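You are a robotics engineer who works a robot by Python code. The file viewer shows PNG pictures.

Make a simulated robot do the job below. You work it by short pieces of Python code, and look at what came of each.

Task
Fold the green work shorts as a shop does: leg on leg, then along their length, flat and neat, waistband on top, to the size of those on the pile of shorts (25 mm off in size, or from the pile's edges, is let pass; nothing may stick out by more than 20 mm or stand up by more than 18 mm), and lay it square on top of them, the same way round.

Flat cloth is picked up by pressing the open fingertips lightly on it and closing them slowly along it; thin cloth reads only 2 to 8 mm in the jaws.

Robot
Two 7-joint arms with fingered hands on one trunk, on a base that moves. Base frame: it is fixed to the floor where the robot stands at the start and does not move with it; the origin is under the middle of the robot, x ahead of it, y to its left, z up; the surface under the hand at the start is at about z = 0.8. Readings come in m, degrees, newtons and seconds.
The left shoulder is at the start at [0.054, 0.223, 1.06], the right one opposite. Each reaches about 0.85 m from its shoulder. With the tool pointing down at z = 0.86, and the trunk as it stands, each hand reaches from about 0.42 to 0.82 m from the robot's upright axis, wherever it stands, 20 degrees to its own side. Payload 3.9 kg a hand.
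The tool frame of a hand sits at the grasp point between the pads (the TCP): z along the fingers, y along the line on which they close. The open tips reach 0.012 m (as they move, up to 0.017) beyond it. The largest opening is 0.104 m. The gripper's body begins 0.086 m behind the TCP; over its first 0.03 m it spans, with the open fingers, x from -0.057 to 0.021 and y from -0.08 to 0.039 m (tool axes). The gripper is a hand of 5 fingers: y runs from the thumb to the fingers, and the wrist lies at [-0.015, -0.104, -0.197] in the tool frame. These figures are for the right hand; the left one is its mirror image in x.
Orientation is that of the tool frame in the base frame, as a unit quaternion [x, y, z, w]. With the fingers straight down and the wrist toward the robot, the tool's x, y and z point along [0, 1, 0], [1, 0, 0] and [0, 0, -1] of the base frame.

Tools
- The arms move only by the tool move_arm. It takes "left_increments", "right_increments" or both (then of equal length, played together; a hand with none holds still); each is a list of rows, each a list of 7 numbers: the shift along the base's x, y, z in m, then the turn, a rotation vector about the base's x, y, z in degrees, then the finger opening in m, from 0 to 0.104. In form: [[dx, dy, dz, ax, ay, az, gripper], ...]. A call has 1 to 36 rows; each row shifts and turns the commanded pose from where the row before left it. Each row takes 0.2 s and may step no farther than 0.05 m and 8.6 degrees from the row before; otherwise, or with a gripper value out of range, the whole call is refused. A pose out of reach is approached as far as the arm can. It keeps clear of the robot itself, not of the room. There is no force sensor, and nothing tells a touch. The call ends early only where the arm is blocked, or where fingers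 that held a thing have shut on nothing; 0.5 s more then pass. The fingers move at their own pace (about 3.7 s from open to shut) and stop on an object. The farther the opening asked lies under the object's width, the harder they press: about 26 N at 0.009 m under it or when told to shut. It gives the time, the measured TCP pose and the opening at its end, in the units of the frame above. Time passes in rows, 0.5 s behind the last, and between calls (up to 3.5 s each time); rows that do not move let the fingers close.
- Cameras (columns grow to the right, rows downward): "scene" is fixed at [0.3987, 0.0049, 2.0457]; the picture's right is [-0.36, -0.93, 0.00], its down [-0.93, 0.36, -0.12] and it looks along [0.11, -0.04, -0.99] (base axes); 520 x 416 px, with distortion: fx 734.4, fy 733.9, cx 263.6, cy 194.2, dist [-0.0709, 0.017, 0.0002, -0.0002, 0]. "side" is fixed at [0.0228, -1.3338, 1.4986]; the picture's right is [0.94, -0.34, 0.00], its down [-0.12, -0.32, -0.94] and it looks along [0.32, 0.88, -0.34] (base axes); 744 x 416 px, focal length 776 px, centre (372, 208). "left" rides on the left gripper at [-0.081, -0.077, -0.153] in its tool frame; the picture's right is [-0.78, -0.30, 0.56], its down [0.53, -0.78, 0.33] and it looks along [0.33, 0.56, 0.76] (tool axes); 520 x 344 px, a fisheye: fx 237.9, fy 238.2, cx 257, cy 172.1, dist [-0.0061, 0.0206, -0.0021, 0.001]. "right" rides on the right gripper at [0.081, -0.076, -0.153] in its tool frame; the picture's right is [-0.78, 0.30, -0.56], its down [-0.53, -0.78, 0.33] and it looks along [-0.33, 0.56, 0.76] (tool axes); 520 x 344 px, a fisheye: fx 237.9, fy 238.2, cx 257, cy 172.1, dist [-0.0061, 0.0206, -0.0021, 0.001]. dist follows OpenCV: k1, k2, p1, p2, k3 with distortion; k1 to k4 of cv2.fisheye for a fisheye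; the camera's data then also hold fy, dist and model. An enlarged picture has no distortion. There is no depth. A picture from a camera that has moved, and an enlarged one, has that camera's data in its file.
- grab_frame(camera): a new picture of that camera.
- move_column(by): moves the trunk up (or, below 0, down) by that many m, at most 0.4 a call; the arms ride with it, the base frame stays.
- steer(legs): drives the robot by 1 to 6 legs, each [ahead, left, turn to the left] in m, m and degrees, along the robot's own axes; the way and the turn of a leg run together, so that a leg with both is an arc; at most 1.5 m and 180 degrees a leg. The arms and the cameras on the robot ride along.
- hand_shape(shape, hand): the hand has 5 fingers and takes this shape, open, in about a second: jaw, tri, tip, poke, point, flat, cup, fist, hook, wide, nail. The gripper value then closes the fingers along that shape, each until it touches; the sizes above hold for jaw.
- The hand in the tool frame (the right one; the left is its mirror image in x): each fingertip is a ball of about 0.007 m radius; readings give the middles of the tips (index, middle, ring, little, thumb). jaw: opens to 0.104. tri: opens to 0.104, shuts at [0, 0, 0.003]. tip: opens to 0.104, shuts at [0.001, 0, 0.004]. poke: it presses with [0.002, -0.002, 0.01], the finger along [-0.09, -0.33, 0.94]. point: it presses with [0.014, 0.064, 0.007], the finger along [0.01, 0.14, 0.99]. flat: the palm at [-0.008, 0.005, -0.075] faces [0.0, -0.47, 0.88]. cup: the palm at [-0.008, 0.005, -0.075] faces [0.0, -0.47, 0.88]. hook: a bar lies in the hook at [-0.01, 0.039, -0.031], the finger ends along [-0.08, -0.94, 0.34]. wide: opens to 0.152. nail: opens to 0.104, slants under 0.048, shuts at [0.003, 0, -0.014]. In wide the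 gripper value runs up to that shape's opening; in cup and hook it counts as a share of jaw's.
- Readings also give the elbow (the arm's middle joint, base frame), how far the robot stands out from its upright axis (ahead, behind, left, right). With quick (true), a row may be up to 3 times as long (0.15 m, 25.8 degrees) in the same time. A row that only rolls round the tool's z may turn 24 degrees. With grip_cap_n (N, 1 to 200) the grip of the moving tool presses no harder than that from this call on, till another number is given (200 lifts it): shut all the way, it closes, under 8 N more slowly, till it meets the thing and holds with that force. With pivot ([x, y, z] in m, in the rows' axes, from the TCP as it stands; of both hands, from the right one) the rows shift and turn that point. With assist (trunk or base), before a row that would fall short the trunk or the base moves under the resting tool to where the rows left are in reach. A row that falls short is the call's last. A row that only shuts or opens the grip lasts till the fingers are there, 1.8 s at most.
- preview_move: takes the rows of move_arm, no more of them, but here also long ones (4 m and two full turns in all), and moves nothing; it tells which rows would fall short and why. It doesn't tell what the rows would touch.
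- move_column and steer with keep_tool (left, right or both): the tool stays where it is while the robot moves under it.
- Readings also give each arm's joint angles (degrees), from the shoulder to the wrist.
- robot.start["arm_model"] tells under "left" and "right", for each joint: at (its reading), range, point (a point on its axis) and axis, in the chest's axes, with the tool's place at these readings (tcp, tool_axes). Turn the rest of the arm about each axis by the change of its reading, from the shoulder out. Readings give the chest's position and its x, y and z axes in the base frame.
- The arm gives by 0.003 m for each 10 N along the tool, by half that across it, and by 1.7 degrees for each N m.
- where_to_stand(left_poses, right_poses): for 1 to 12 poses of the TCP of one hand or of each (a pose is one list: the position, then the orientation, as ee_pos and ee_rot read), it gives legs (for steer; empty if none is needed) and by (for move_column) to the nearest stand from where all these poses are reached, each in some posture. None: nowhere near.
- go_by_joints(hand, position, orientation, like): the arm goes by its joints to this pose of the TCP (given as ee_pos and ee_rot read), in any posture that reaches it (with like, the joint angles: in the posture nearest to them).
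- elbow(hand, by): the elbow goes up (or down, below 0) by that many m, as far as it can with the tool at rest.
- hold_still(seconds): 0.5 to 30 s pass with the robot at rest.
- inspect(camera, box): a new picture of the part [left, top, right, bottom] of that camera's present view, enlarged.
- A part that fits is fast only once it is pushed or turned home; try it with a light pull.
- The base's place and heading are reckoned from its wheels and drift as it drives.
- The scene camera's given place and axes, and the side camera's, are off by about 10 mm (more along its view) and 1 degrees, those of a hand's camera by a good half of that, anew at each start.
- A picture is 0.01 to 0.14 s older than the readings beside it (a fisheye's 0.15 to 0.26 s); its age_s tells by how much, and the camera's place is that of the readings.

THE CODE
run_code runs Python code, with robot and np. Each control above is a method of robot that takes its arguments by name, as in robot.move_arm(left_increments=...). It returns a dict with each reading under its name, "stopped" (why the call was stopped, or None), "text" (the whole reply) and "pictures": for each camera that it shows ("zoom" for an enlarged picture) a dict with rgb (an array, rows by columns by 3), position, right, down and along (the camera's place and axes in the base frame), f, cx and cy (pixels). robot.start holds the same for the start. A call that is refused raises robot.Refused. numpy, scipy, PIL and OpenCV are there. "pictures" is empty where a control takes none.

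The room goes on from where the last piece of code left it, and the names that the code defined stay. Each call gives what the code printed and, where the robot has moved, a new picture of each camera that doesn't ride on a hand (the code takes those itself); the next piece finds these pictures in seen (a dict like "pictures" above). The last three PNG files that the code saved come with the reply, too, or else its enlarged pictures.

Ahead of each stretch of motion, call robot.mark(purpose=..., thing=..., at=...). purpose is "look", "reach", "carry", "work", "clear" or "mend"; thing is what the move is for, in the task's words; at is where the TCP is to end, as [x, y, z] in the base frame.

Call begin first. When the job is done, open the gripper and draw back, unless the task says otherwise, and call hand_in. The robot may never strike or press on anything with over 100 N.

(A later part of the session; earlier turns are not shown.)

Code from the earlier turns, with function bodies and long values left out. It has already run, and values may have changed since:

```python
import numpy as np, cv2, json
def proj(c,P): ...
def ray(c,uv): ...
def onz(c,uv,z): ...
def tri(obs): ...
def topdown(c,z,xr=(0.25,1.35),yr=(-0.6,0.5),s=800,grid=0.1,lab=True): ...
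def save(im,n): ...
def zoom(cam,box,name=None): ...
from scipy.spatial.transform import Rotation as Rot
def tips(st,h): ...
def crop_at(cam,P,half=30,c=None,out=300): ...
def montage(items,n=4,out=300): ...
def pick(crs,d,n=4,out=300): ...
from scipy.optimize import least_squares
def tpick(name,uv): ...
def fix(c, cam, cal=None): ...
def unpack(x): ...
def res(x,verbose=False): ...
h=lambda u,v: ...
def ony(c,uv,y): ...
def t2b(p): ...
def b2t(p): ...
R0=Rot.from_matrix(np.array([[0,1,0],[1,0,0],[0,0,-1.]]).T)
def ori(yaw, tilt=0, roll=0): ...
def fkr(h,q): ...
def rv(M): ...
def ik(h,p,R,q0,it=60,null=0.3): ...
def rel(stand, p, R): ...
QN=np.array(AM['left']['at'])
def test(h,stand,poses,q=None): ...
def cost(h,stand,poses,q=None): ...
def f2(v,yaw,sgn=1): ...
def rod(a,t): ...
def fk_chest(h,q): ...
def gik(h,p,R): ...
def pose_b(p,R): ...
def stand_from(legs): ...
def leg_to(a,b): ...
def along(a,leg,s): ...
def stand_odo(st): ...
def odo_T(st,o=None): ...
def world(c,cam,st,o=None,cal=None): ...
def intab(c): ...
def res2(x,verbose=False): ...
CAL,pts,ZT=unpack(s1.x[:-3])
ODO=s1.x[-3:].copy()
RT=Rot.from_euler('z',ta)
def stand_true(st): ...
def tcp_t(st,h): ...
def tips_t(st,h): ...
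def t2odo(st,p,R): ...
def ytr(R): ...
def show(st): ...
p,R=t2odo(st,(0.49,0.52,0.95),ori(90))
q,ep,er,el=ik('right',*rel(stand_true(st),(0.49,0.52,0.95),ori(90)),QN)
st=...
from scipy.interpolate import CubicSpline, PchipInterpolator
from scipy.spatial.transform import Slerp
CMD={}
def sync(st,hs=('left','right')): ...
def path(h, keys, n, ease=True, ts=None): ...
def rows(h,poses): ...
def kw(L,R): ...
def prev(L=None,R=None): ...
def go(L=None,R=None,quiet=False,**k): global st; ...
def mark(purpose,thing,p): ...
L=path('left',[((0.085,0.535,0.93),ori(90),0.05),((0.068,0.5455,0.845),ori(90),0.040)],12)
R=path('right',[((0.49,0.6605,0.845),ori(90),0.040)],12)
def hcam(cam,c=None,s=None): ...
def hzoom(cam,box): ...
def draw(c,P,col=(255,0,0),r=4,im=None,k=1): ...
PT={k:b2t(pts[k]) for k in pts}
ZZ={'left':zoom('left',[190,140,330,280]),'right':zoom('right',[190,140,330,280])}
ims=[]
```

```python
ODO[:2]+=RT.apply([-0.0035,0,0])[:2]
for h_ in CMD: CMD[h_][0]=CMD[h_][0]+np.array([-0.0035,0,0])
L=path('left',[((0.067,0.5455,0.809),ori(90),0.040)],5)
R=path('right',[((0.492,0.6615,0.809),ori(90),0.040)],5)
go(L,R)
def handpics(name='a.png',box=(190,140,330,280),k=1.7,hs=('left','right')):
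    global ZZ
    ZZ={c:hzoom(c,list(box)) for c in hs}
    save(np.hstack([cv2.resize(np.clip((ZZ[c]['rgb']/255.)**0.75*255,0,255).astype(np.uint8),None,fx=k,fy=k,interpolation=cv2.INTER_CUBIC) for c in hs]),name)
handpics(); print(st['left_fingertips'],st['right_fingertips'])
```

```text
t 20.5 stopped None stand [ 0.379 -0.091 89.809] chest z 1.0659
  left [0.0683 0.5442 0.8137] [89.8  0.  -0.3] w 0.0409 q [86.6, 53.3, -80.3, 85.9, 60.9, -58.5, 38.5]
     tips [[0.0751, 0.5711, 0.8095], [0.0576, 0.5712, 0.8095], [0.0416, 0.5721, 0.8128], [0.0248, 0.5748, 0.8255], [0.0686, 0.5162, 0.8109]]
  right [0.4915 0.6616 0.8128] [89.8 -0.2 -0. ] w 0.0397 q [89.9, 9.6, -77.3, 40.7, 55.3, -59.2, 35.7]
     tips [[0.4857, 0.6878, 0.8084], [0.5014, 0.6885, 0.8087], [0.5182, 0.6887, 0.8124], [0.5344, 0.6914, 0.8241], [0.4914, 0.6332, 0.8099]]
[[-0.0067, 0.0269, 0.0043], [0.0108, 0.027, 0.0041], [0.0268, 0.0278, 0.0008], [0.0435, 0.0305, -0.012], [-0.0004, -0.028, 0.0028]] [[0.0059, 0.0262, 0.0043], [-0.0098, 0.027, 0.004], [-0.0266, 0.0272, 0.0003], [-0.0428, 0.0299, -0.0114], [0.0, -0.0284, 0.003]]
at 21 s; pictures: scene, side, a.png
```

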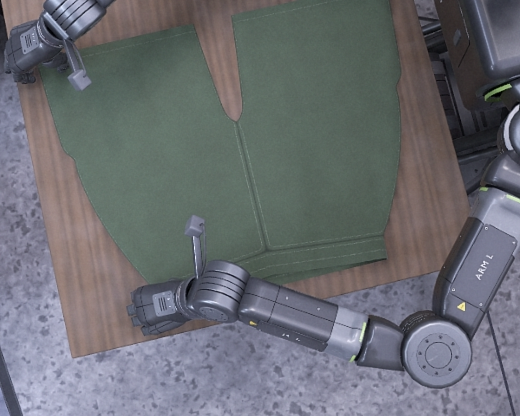

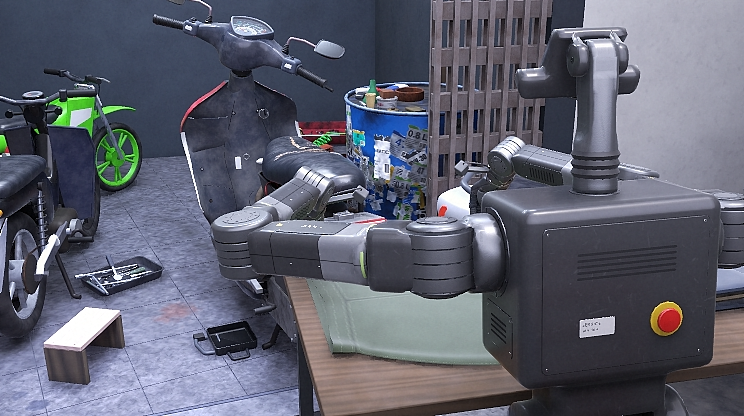

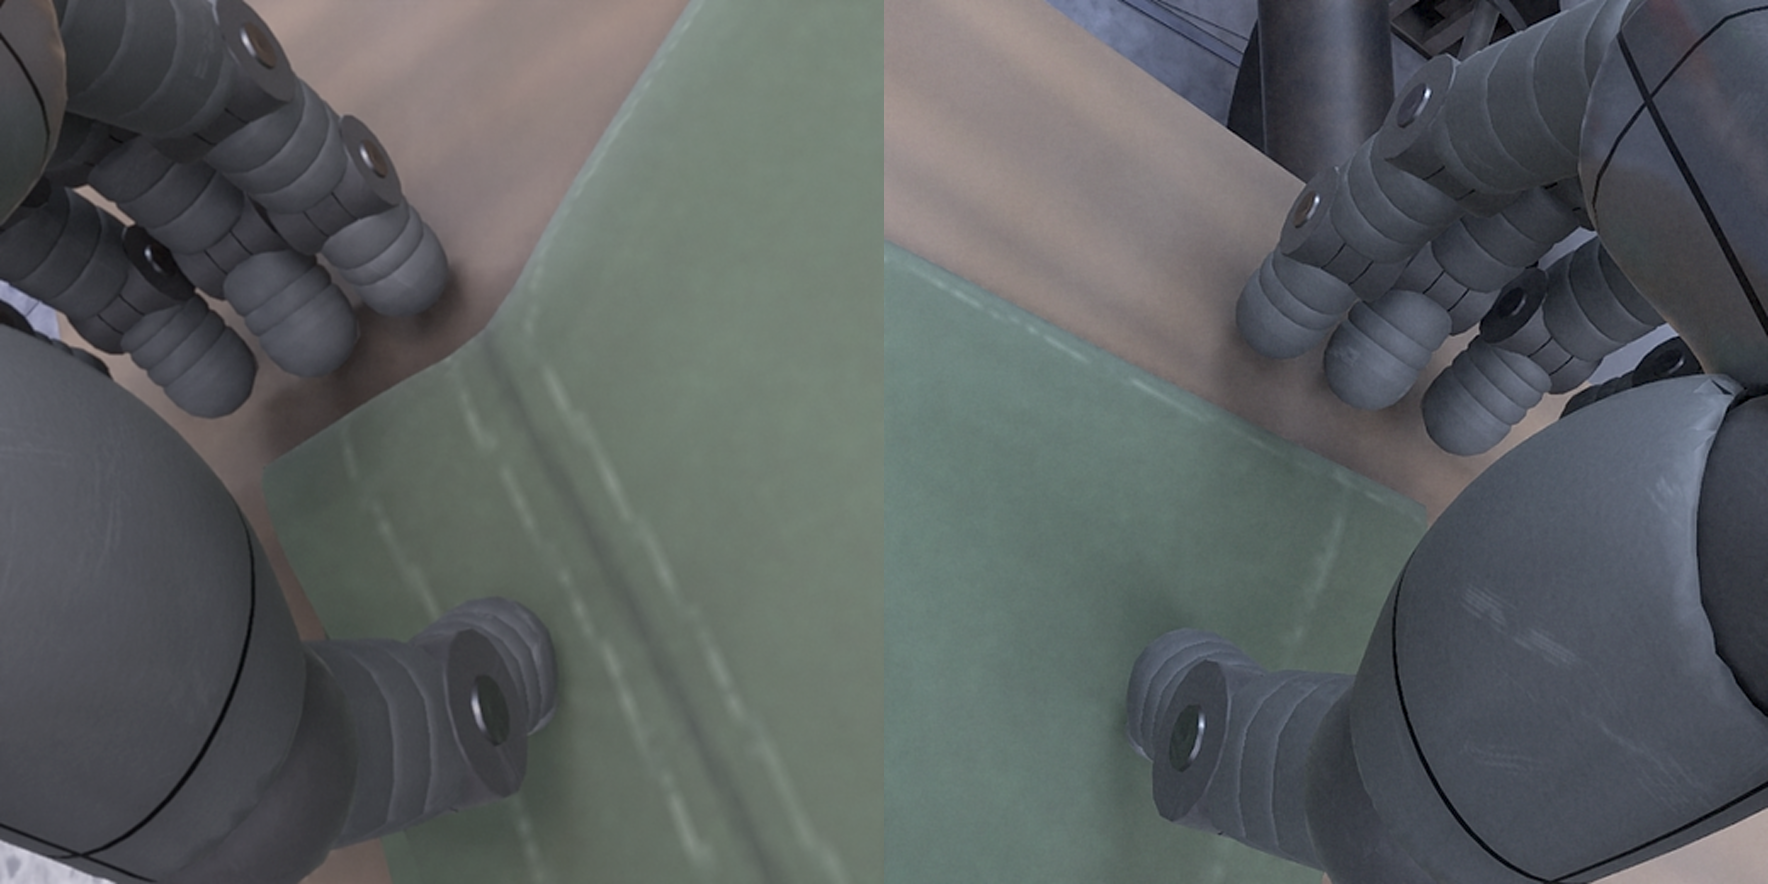

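```python
def closing(h,w1,n,keep='thumb',dz=0,R1=None,frac=1.0):
    p0,Ra,w0=CMD[h]; R1=R1 or Ra; sl=Slerp([0,1],Rot.concatenate([Ra,R1])); sg={'thumb':-1,'fingers':1,None:0}[keep]*frac
    anchor=p0+Ra.apply([0,sg*(w0/2+0.008),0.003]); out=[]
    for i in range(1,n+1):
        s=i/n; w=w0+(w1-w0)*s; R=sl(s)
        out.append((anchor-R.apply([0,sg*(max(w,0.004)/2+0.008),0.003])+np.array([0,0,dz*s]),R,w))
    return out
mark('work','green work shorts, outer seam of the left leg',(0.49,0.645,0.811))
L=closing('left',0.02,4,dz=0.002,R1=ori(90,-2)); R=closing('right',0.02,4,dz=0.0015,R1=ori(90,-2))
go(L,R); handpics()
```

```text
t 21.8 stopped None stand [ 0.379 -0.091 89.809] chest z 1.0661
  left [0.0686 0.535  0.8132] [89.8 -1.8  0.1] w 0.022 q [86.9, 53.6, -80.3, 86.9, 61.9, -60.7, 38.3]
     tips [[0.0744, 0.5502, 0.8099], [0.0578, 0.5515, 0.81], [0.0419, 0.5503, 0.8131], [0.0251, 0.5526, 0.8245], [0.0685, 0.5192, 0.8117]]
  right [0.492  0.6519 0.8114] [89.8 -1.9 -0.2] w 0.0198 q [90.4, 11.0, -79.3, 43.5, 57.4, -60.8, 37.0]
     tips [[0.4863, 0.6618, 0.8088], [0.503, 0.6663, 0.8076], [0.5194, 0.6657, 0.811], [0.5356, 0.6677, 0.8225], [0.491, 0.6437, 0.8115]]
at 22 s; pictures: scene, side, a.png
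```

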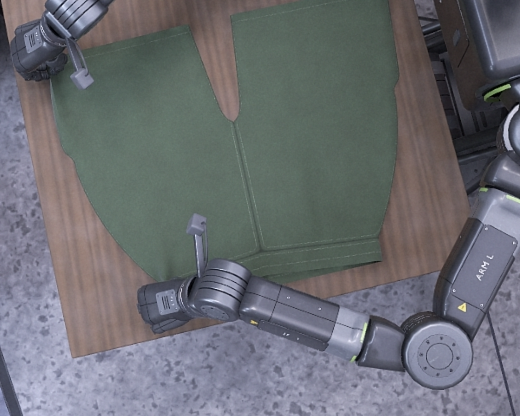

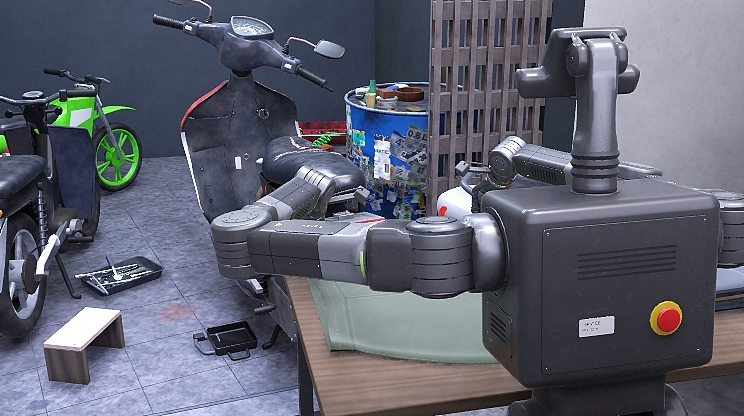

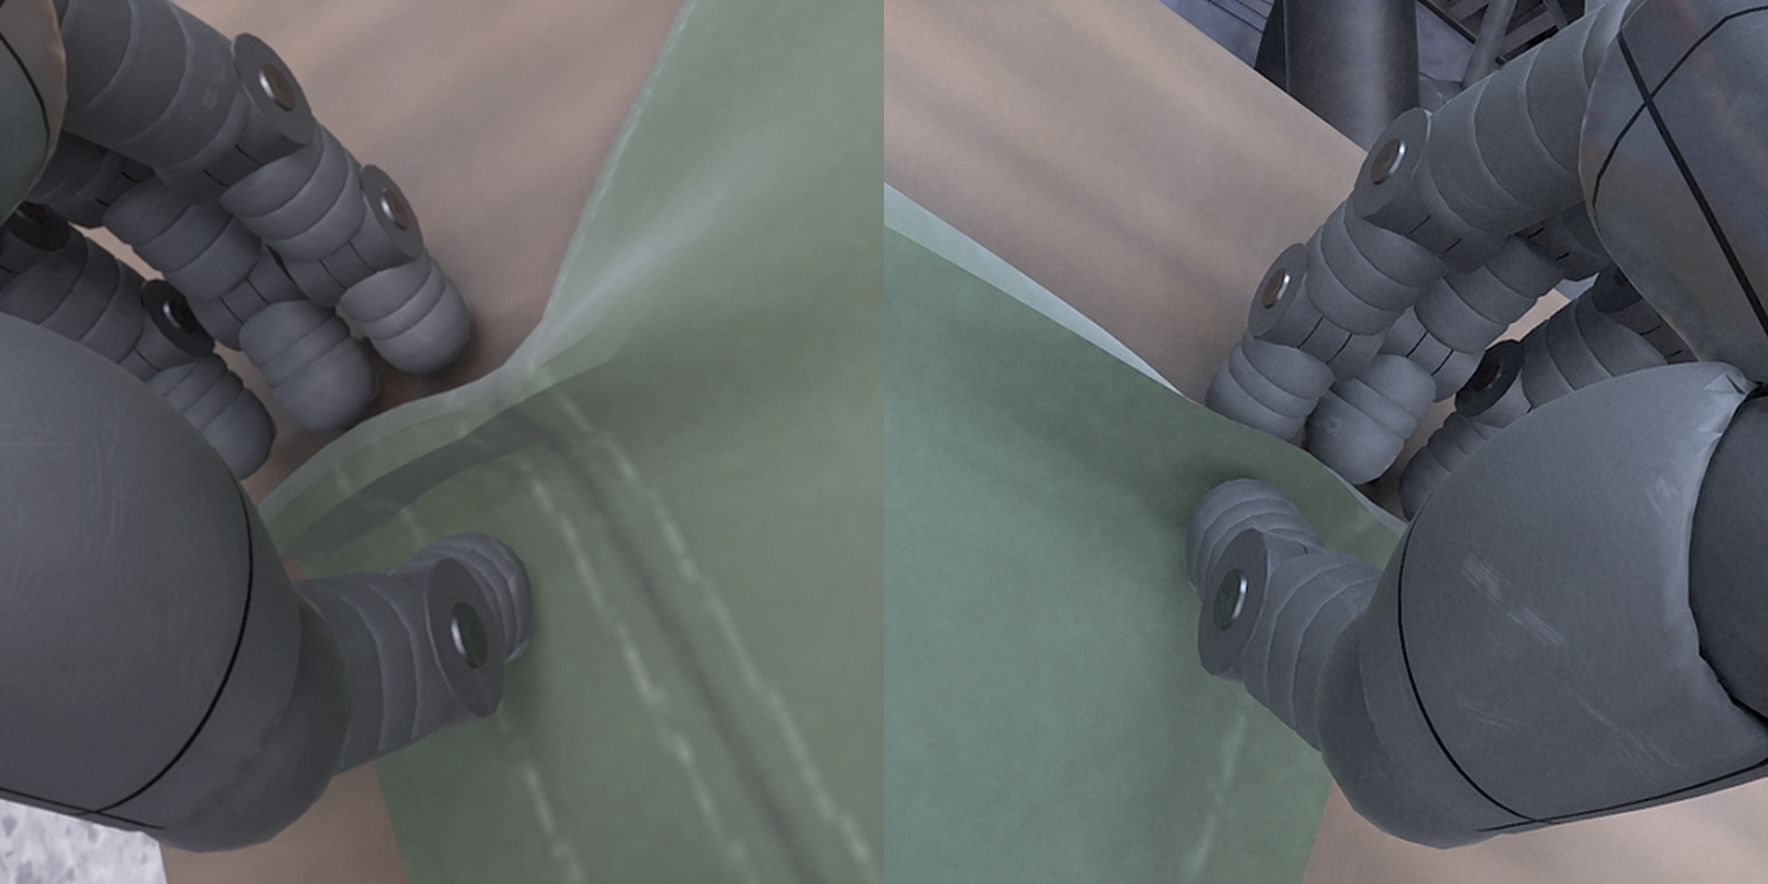

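```python
def hold(h,n,w=None): return [(CMD[h][0].copy(),CMD[h][1],CMD[h][2] if w is None else w)]*n
L=closing('left',0.0,4,frac=0.7); R=closing('right',0.0,4,frac=0.4)
L+=[L[-1]]*2; R+=[R[-1]]*2
go(L,R); handpics('a.png')
L=path('left',[((0.067,0.515,0.85),ori(90),0.0)],4); R=path('right',[((0.492,0.625,0.86),ori(90),0.0)],4)
go(L,R); handpics('b.png',box=(160,100,380,320))
```

```text
t 24.2 stopped None stand [ 0.379 -0.091 89.809] chest z 1.0662
  left [0.068  0.5297 0.8138] [89.8 -1.7  0.1] w 0.0029 q [86.6, 54.6, -80.2, 88.5, 61.5, -60.7, 39.0]
     tips [[0.0789, 0.5382, 0.8093], [0.0567, 0.539, 0.8098], [0.04, 0.5329, 0.8132], [0.0251, 0.5352, 0.8261], [0.0694, 0.5268, 0.8143]]
  right [0.4914 0.649  0.8128] [89.9 -1.8  0.1] w 0.0009 q [90.4, 11.6, -79.2, 45.0, 57.2, -61.3, 37.7]
     tips [[0.4805, 0.6569, 0.8078], [0.5027, 0.6546, 0.8096], [0.5183, 0.651, 0.8119], [0.5334, 0.6532, 0.8239], [0.489, 0.6469, 0.8125]]
t 26.1 stopped None stand [ 0.379 -0.091 89.809] chest z 1.0663
  left [0.0676 0.5148 0.8506] [90.2 -0.   0. ] w 0.0 q [90.4, 58.2, -80.3, 94.9, 62.0, -63.6, 41.6]
     tips [[0.0738, 0.5243, 0.845], [0.0554, 0.5211, 0.8464], [0.04, 0.5153, 0.8498], [0.0244, 0.5165, 0.8624], [0.0684, 0.5126, 0.8502]]
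  right [0.4925 0.6252 0.8598] [89.9 -0.1 -0.1] w 0.0 q [93.0, 18.4, -78.4, 60.5, 55.1, -68.1, 44.7]
     tips [[0.486, 0.6356, 0.855], [0.5043, 0.63, 0.8571], [0.5195, 0.6259, 0.8589], [0.5356, 0.628, 0.8718], [0.4905, 0.6227, 0.8587]]
at 26 s; pictures: scene, side, a.png, b.png
```

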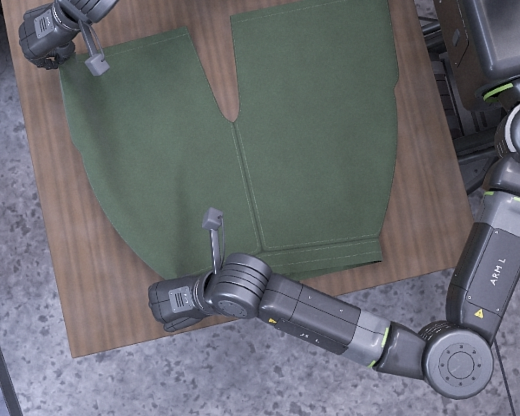

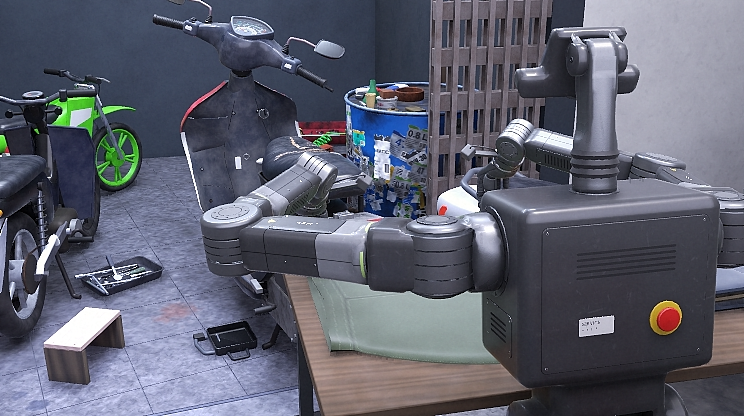

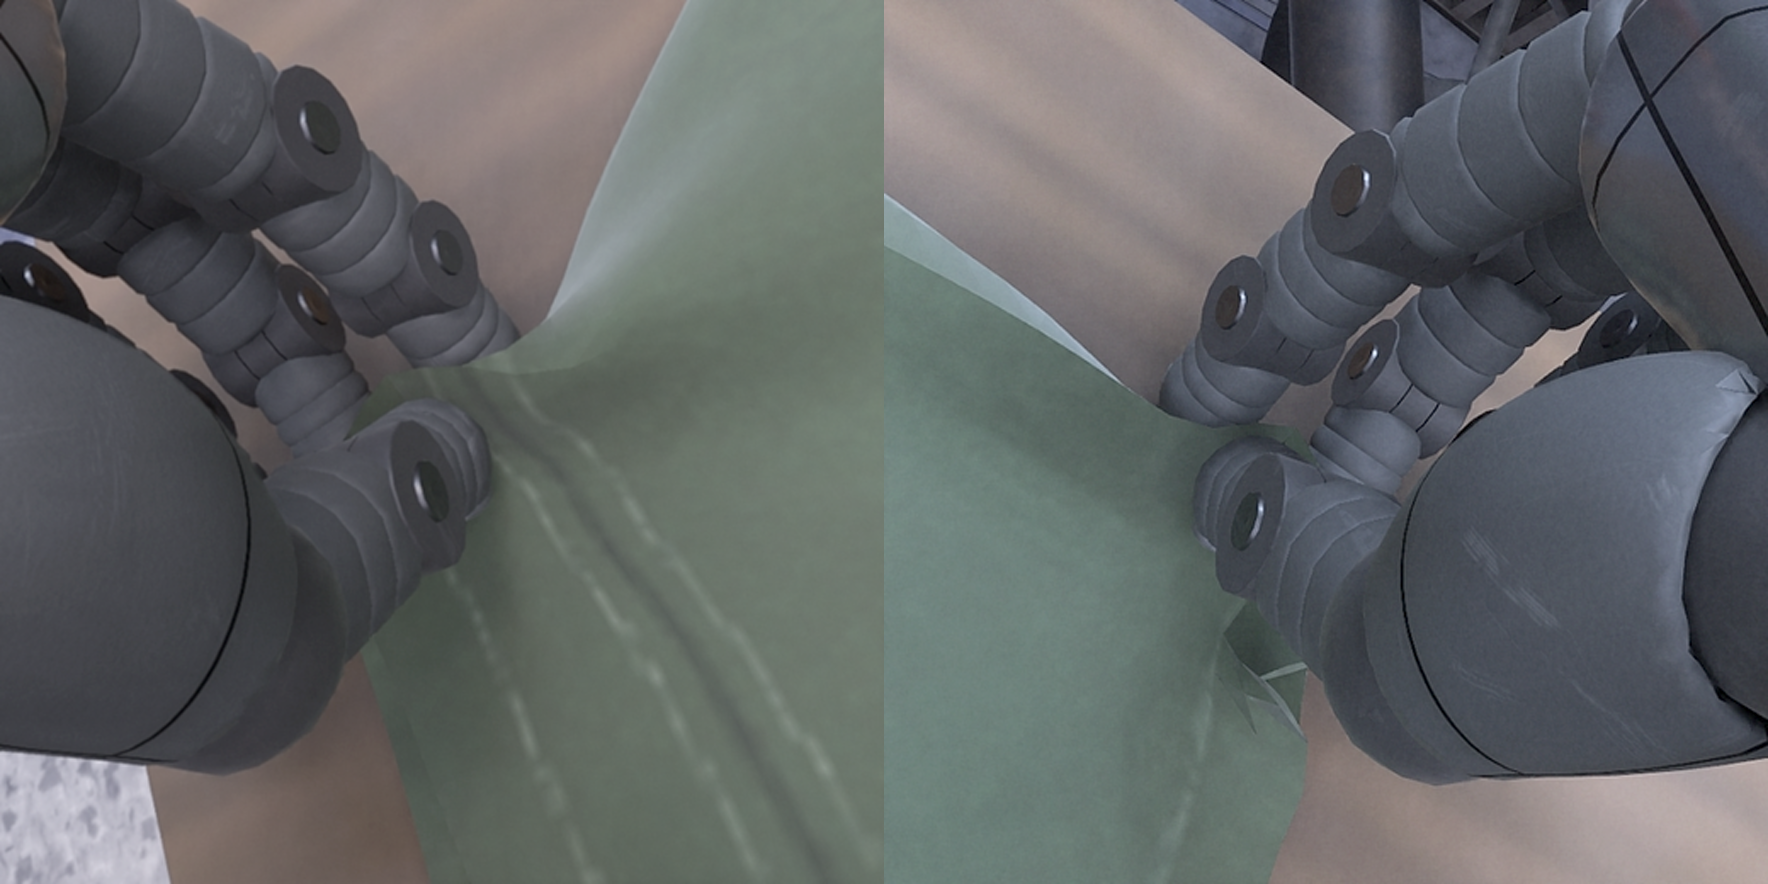

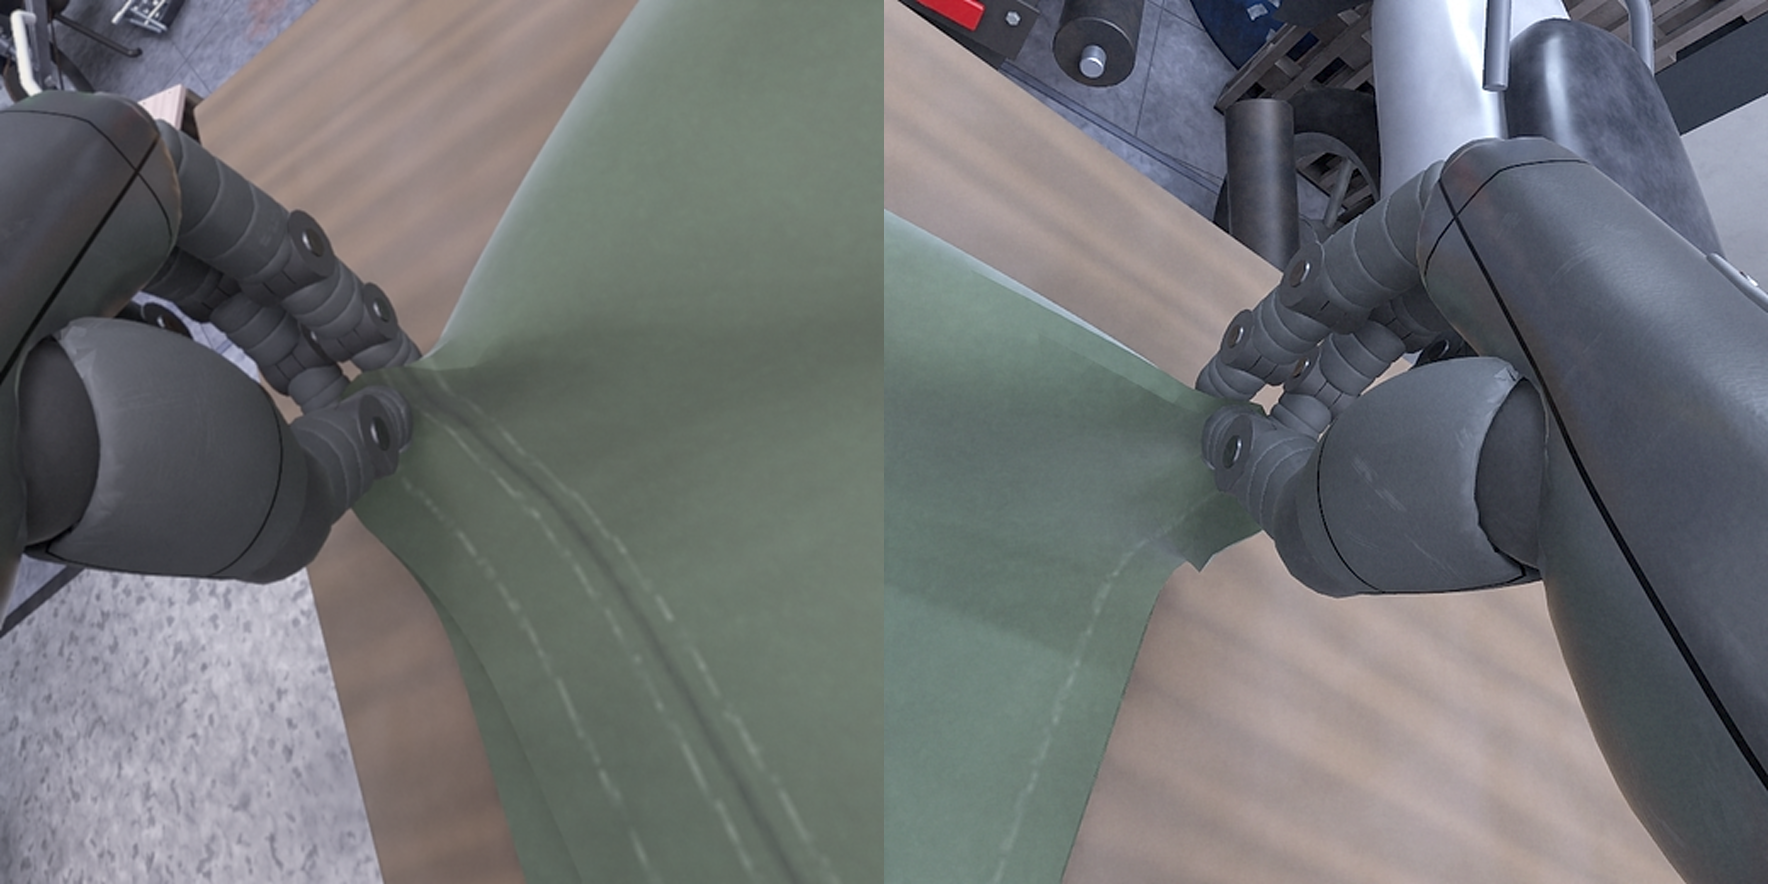

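```python
def scene_td(z=0.805,xr=(-0.02,0.66),yr=(-0.02,0.74),s=1200,grid=0.05):
    c=intab(fix(robot.grab_frame(camera='scene')['pictures']['scene'],'scene')); return topdown(c,z,xr,yr,s,grid)
save(scene_td(),'c.png')
VC=0.362
L=path('left',[((0.069,VC+0.135,0.89),ori(90),0),((0.071,VC+0.115,0.917),ori(90),0)],9,ts=[0,0.55,1])
R=path('right',[((0.490,VC+0.205,0.965),ori(90),0),((0.488,VC+0.115,1.04),ori(90),0)],9,ts=[0,0.5,1])
mark('work','green work shorts, left leg over onto the right leg',(0.49,0.085,0.83))
if prev(L,R):
    go(L,R)
    if st['stopped'] is None:
        st=robot.steer(legs=[[-0.235,0,0]]); show(st); sync(st)
        G={k:hcam(k) for k in('left','right')}
        save(np.hstack([cv2.resize(G[k]['rgb'],None,fx=1.7,fy=1.7) for k in G]),'a.png'); save(scene_td(),'b.png')
```

```text
left_increments max step 0.011 m 0.0 deg
right_increments max step 0.032 m 0.0 deg
every row is in reach
t 29.0 stopped None stand [ 0.379 -0.091 89.809] chest z 1.0661
  left [0.0712 0.4768 0.9179] [90.2 -0.   0.1] w 0.0 q [96.2, 62.5, -76.4, 103.4, 66.8, -73.2, 42.5]
     tips [[0.0775, 0.4863, 0.9123], [0.0592, 0.4839, 0.9138], [0.0436, 0.4773, 0.9172], [0.028, 0.4785, 0.9298], [0.072, 0.4746, 0.9175]]
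  right [0.4877 0.4768 1.0391] [89.8 -0.1 -0. ] w 0.0 q [109.0, 30.2, -71.5, 94.8, 67.4, -95.7, 59.7]
     tips [[0.4823, 0.4869, 1.0342], [0.4994, 0.4816, 1.0364], [0.5147, 0.4775, 1.0381], [0.5308, 0.4795, 1.051], [0.4869, 0.4751, 1.0383]]
t 31.5 stopped None stand [ 0.373 -0.333 89.709] chest z 1.0661
  left [0.0653 0.2378 0.9174] [90. -0.  0.] w 0.0 q [96.2, 62.4, -76.5, 103.4, 66.7, -73.2, 42.6]
     tips [[0.0716, 0.2474, 0.9118], [0.0528, 0.2445, 0.9132], [0.0377, 0.2384, 0.9166], [0.0221, 0.2396, 0.9292], [0.0661, 0.2356, 0.917]]
  right [0.4818 0.2369 1.0393] [89.7 -0.1 -0. ] w 0.0 q [109.0, 30.2, -71.5, 94.7, 67.4, -95.7, 59.5]
     tips [[0.4765, 0.247, 1.0344], [0.4935, 0.2416, 1.0366], [0.5088, 0.2374, 1.0383], [0.5249, 0.2395, 1.0512], [0.481, 0.2352, 1.0385]]
at 32 s; pictures: scene, side, c.png, a.png, b.png
```

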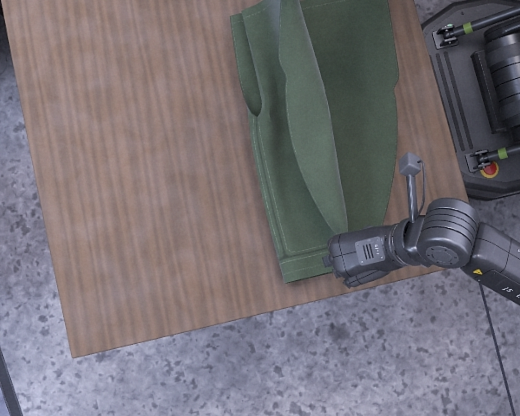

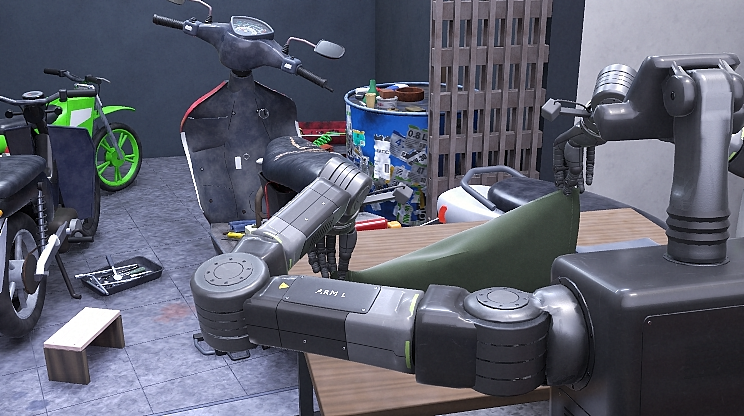

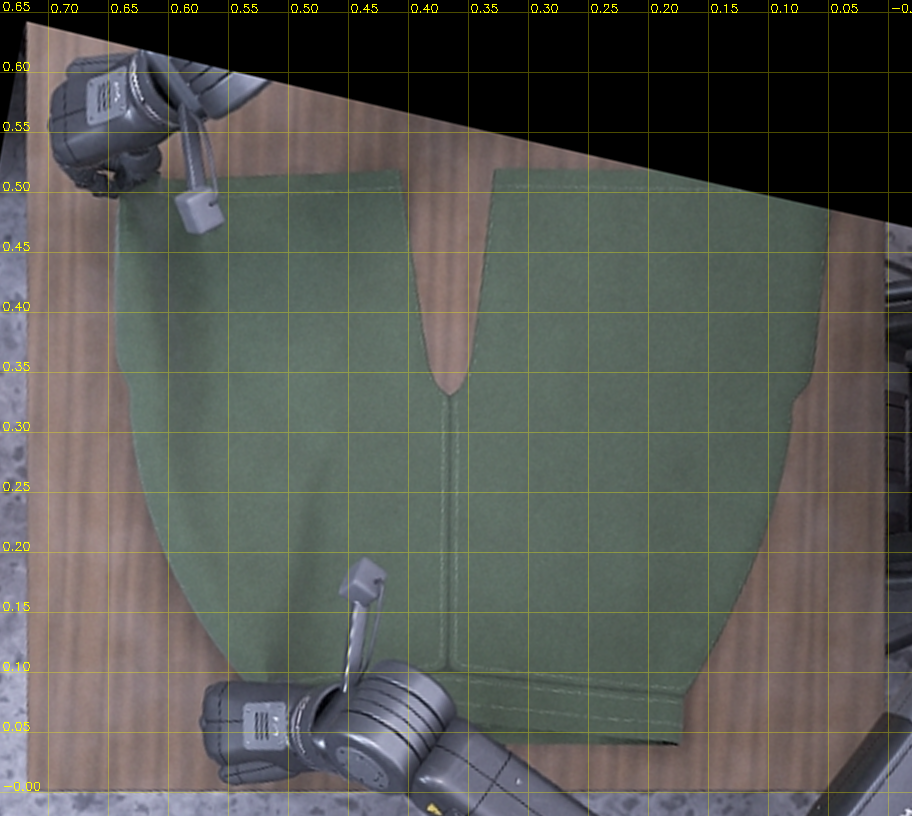

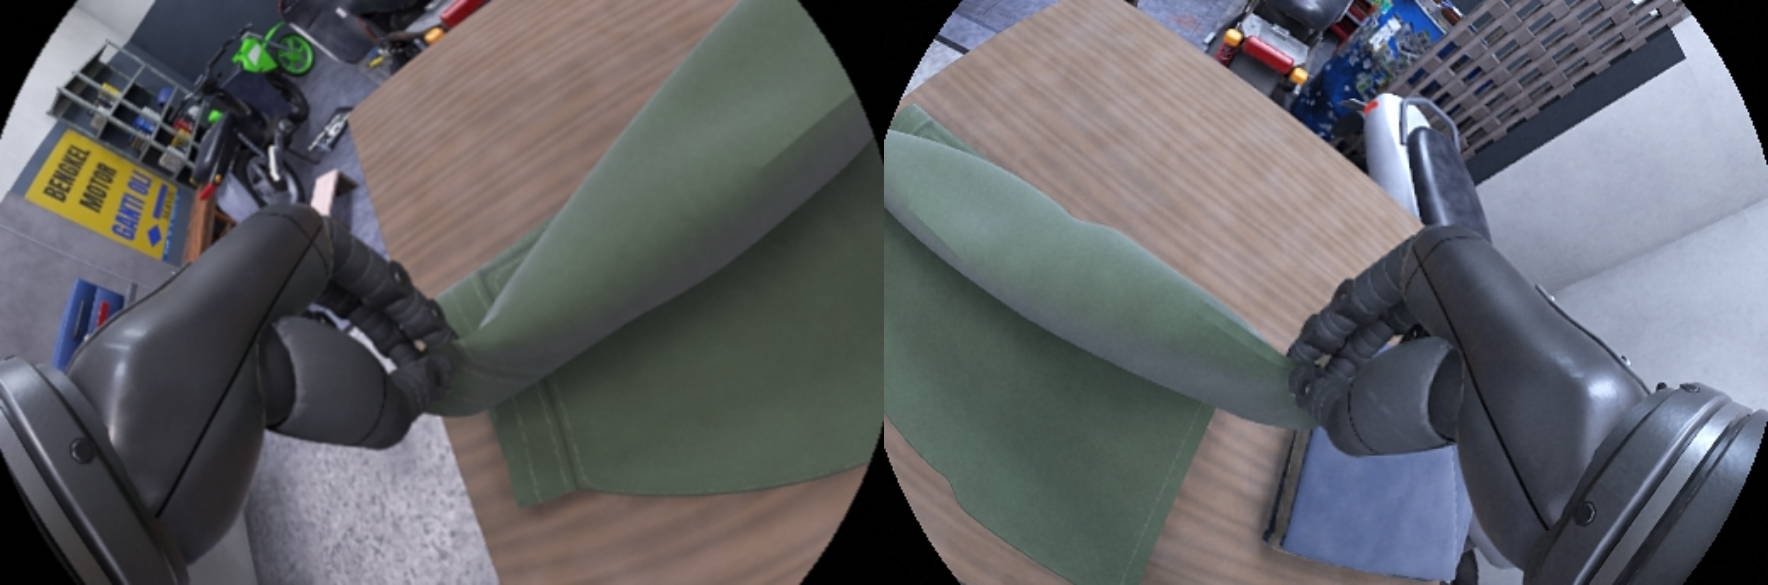

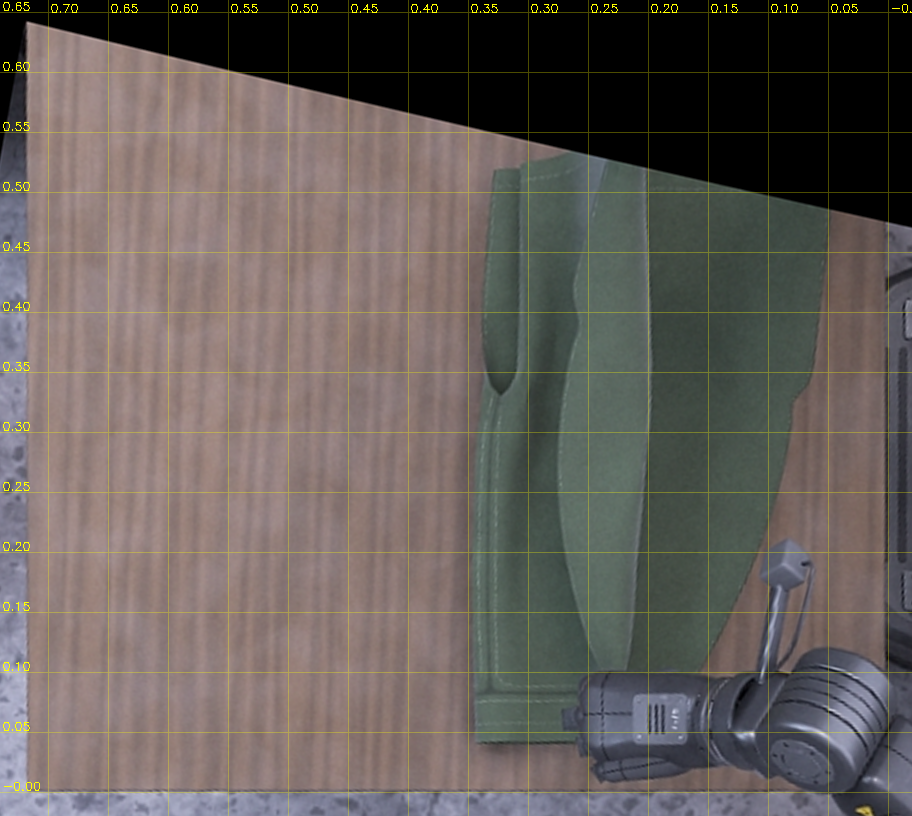

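```python
ZT=0.7995; TW,TL_=0.7185,0.9194
from scipy.ndimage import map_coordinates, gaussian_filter
def woodness(rgb):
    f=rgb.astype(float)+8; return gaussian_filter((f[...,0]-0.5*f[...,1]-0.5*f[...,2])/f.sum(-1)*3,0.6)
def edge_obs(c,rng=0.025):
    Wd=woodness(c['rgb']); H,W=Wd.shape; out=[]; lum=c['rgb'].astype(float).mean(-1)
    E=[((0,0),(0,TW),(-1,0)),((0,TW),(TL_,TW),(0,1)),((TL_,0),(TL_,TW),(1,0)),((0,0),(TL_,0),(0,-1))]
    for ei,(a,b,n) in enumerate(E):
        n=np.array([*n,0.]); 
        if (np.array(c['position'])[:2]-a)@n[:2]>-0.01: continue   # side face would show
        for s in np.linspace(0.03,0.97,50):
            p=np.array([*(np.array(a)*(1-s)+np.array(b)*s),ZT]); t=np.linspace(-rng,rng,81)
            uv=proj(c,p+t[:,None]*n)
            if uv[:,0].min()<2 or uv[:,0].max()>W-3 or uv[:,1].min()<2 or uv[:,1].max()>H-3: continue
            if np.hypot(*(uv[40]-[c['cx'],c['cy']]))>245 and c.get('model')=='fisheye': continue
            w=map_coordinates(Wd,[uv[:,1],uv[:,0]],order=1)
            wi,wo=np.median(w[:15]),np.median(w[-15:])
            if wi<0.12 or wo>0.03 or w[:15].min()<0.09: continue
            k=np.argmax(w<(wi+wo)/2)
            if k<3: continue
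            out.append((ei,uv[k]*0.5+uv[k-1]*0.5))
    return out
def localize(apply=True,verbose=True,use=('left','right')):
    global ODO
    raw={k:robot.grab_frame(camera=k)['pictures'][k] for k in use}; o=ODO.copy()
    for rng in(0.03,0.018):
        ob={k:edge_obs(intab(world(raw[k],k,st,o)),rng) for k in raw}
        def f(x):
            r=[]
            for k in raw:
                c=intab(world(raw[k],k,st,x))
                for ei,uv in ob[k]:
                    p=onz(c,uv,ZT); d=np.linalg.norm(p-c['position'])
                    r.append(([p[0],p[1]-TW,p[0]-TL_,p[1]][ei])/(0.002+0.012*d*d/0.4))
            return np.array(r+list((x-ODO)/[0.01,0.01,0.5]))
        s=least_squares(f,o,loss='soft_l1'); o=s.x
    if verbose:
        for k in raw:
            c=intab(world(raw[k],k,st,o))
            for e in range(4):
                v=[[p[0],p[1]-TW,p[0]-TL_,p[1]][e] for p in [onz(c,uv,ZT) for ei,uv in ob[k] if ei==e]]
                if v: print('  ',k,'edge',e,len(v),'res mm %.1f +- %.1f'%(np.median(v)*1000,np.std(v)*1000))
    a=stand_true(st); old=ODO.copy(); ODO=o; b=stand_true(st); print('stand',a.round(4),'->',b.round(4))
    if not apply: ODO=old
    else: sync(st)
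localize(); show(st)
```

```text
left edge 0 33 res mm -0.6 +- 3.1
   left edge 1 8 res mm -0.5 +- 3.0
stand [ 0.3734 -0.3329 89.7089] -> [ 0.3799 -0.3375 89.7681]
t 31.5 stopped None stand [ 0.38  -0.338 89.768] chest z 1.0661
  left [0.0713 0.2329 0.9174] [90.1 -0.   0. ] w 0.0 q [96.2, 62.4, -76.5, 103.4, 66.7, -73.2, 42.6]
     tips [[0.0776, 0.2424, 0.9118], [0.0588, 0.2396, 0.9132], [0.0437, 0.2334, 0.9166], [0.0281, 0.2346, 0.9292], [0.0721, 0.2307, 0.917]]
  right [0.4878 0.2324 1.0393] [89.8 -0.1 -0. ] w 0.0 q [109.0, 30.2, -71.5, 94.7, 67.4, -95.7, 59.5]
     tips [[0.4825, 0.2425, 1.0344], [0.4995, 0.2371, 1.0366], [0.5148, 0.2329, 1.0383], [0.5309, 0.235, 1.0512], [0.487, 0.2307, 1.0385]]
at 32 s; pictures: none, as the robot has not moved
```

```python
def edge_obs(c,rng=0.025):
    Wd=woodness(c['rgb']); H,W=Wd.shape; out=[]
    E=[((0,0),(0,TW),(-1,0)),((0,TW),(TL_,TW),(0,1)),((TL_,0),(TL_,TW),(1,0)),((0,0),(TL_,0),(0,-1))]
    for ei,(a,b,n) in enumerate(E):
        n=np.array([*n,0.])
        if (np.array(c['position'])[:2]-a)@n[:2]>-0.01: continue
        for s in np.linspace(0.03,0.97,50):
            p=np.array([*(np.array(a)*(1-s)+np.array(b)*s),ZT]); t=np.linspace(-rng,rng,81)
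            uv=proj(c,p+t[:,None]*n)
            if uv[:,0].min()<2 or uv[:,0].max()>W-3 or uv[:,1].min()<2 or uv[:,1].max()>H-3: continue
            if np.hypot(*(uv[40]-[c['cx'],c['cy']]))>245 and c.get('model')=='fisheye': continue
            w=map_coordinates(Wd,[uv[:,1],uv[:,0]],order=1)
            wi,wo=np.median(w[:15]),np.median(w[-15:])
            if wi<0.07 or wo>0.02 or w[:15].min()<0.05 or wi-wo<0.08: continue
            k=np.argmax(w<(wi+wo)/2)
            if k<3: continue
            out.append((ei,uv[k]*0.5+uv[k-1]*0.5))
    return out
localize()
mark('mend','green work shorts, fold line back onto the centre seam',(0.49,0.37,1.068))
L=path('left',[((0.071,0.31,0.945),ori(90),0),((0.071,0.375,0.955),ori(90),0)],6)
R=path('right',[((0.488,0.31,1.06),ori(90),0),((0.488,0.375,1.068),ori(90),0)],6)
if prev(L,R):
    go(L,R)
    G={k:hcam(k) for k in('left','right')}
    save(np.hstack([cv2.resize(G[k]['rgb'],None,fx=1.7,fy=1.7) for k in G]),'a.png'); save(scene_td(),'b.png')
```

```text
left edge 0 32 res mm -0.3 +- 2.4
   left edge 1 8 res mm 1.9 +- 2.8
   right edge 0 7 res mm -1.2 +- 0.3
   right edge 1 25 res mm -2.4 +- 2.0
stand [ 0.3799 -0.3375 89.7681] -> [ 0.3812 -0.334  89.8429]
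left_increments max step 0.030 m 0.1 deg
right_increments max step 0.030 m 0.1 deg
every row is in reach
t 34.0 stopped None stand [ 0.381 -0.334 89.843] chest z 1.0656
  left [0.0711 0.375  0.9554] [90.1 -0.1 -0. ] w 0.0 q [101.7, 39.5, -75.6, 61.7, 70.2, -70.8, 22.6]
     tips [[0.0774, 0.3845, 0.9498], [0.0587, 0.3814, 0.9504], [0.0435, 0.3755, 0.9546], [0.0279, 0.3768, 0.9672], [0.0719, 0.3728, 0.955]]
  right [0.488  0.3747 1.068 ] [90.  -0.2 -0. ] w 0.0 q [112.5, 11.6, -71.3, 47.4, 64.2, -84.2, 33.3]
     tips [[0.4826, 0.3848, 1.0631], [0.4997, 0.3795, 1.0653], [0.515, 0.3754, 1.067], [0.5311, 0.3776, 1.0799], [0.4872, 0.373, 1.0672]]
at 35 s; pictures: scene, side, a.png, b.png
```

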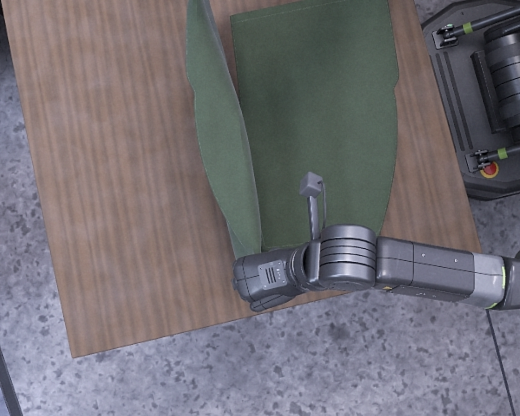

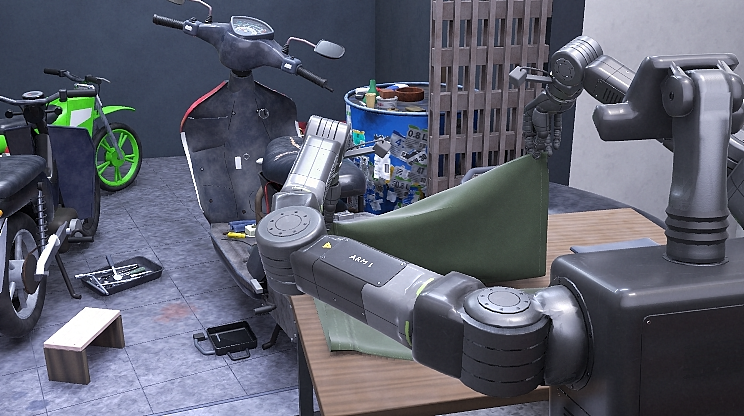

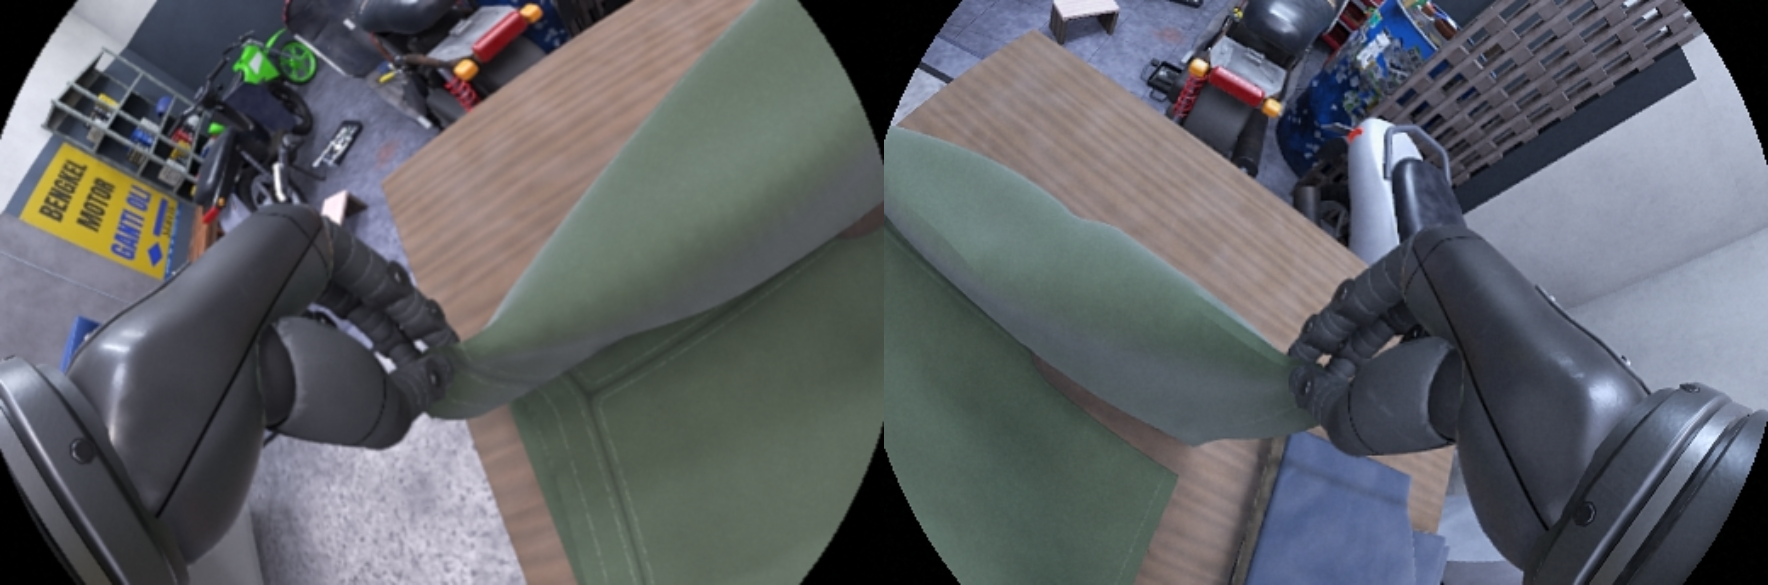

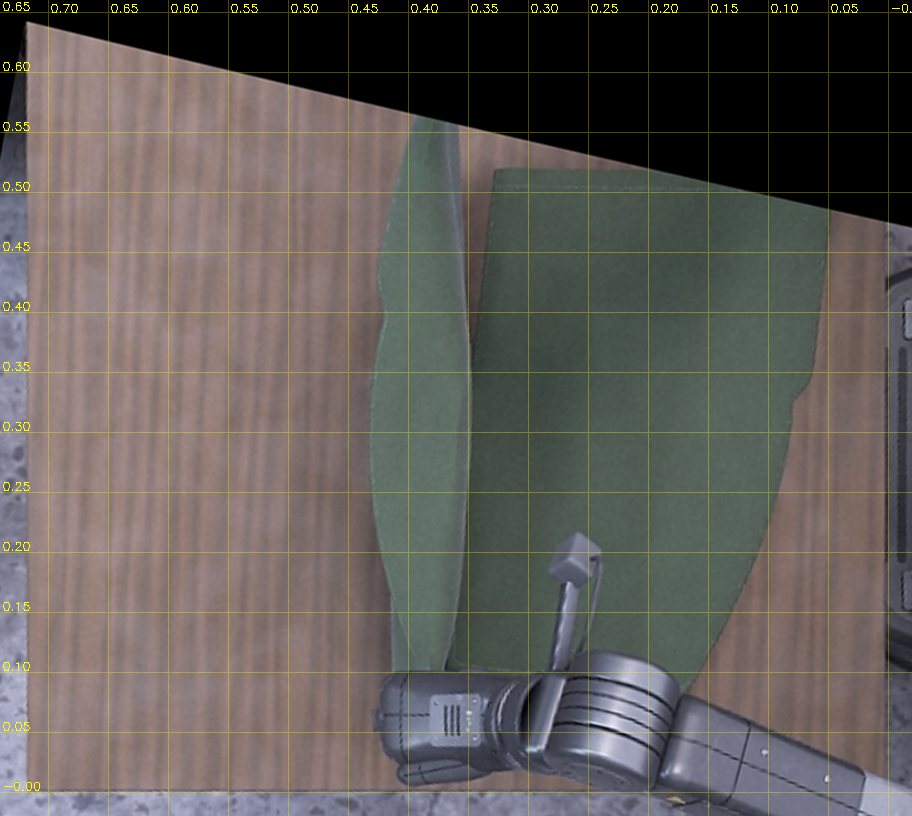

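```python
mark('work','green work shorts, left leg onto the right leg',(0.49,0.095,0.835))
L=path('left',[((0.070,0.275,0.905),ori(90,20),0),((0.068,0.222,0.846),ori(90,30),0)],14,ts=[0,0.57,1])
R=path('right',[((0.489,0.225,0.97),ori(90,12),0),((0.492,0.112,0.853),ori(90,12),0)],14,ts=[0,0.57,1])
if prev(L,R):
    go(L,R)
    G={k:hcam(k) for k in('left','right')}
    save(np.hstack([cv2.resize(G[k]['rgb'],None,fx=1.7,fy=1.7) for k in G]),'a.png'); save(scene_td(xr=(-0.02,0.58),yr=(-0.02,0.46),s=1700),'b.png')
```

```text
left_increments max step 0.017 m 3.2 deg
right_increments max step 0.031 m 1.9 deg
every row is in reach
t 39.4 stopped None stand [ 0.381 -0.334 89.843] chest z 1.0668
  left [0.068  0.222  0.8465] [90.1 29.9  0.1] w 0.0 q [71.4, 75.2, -78.3, 122.2, 9.4, -47.8, 80.6]
     tips [[0.0743, 0.233, 0.8464], [0.0572, 0.2303, 0.8463], [0.0404, 0.2229, 0.8461], [0.0248, 0.2176, 0.8577], [0.0672, 0.2204, 0.8451]]
  right [0.4918 0.1114 0.8534] [89.9 11.9  0. ] w 0.0 q [87.2, 42.1, -86.5, 137.3, 31.9, -95.6, 90.6]
     tips [[0.4865, 0.1223, 0.8507], [0.5036, 0.1167, 0.8517], [0.5189, 0.1123, 0.8525], [0.535, 0.1117, 0.8656], [0.491, 0.1099, 0.8523]]
at 40 s; pictures: scene, side, a.png, b.png
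```

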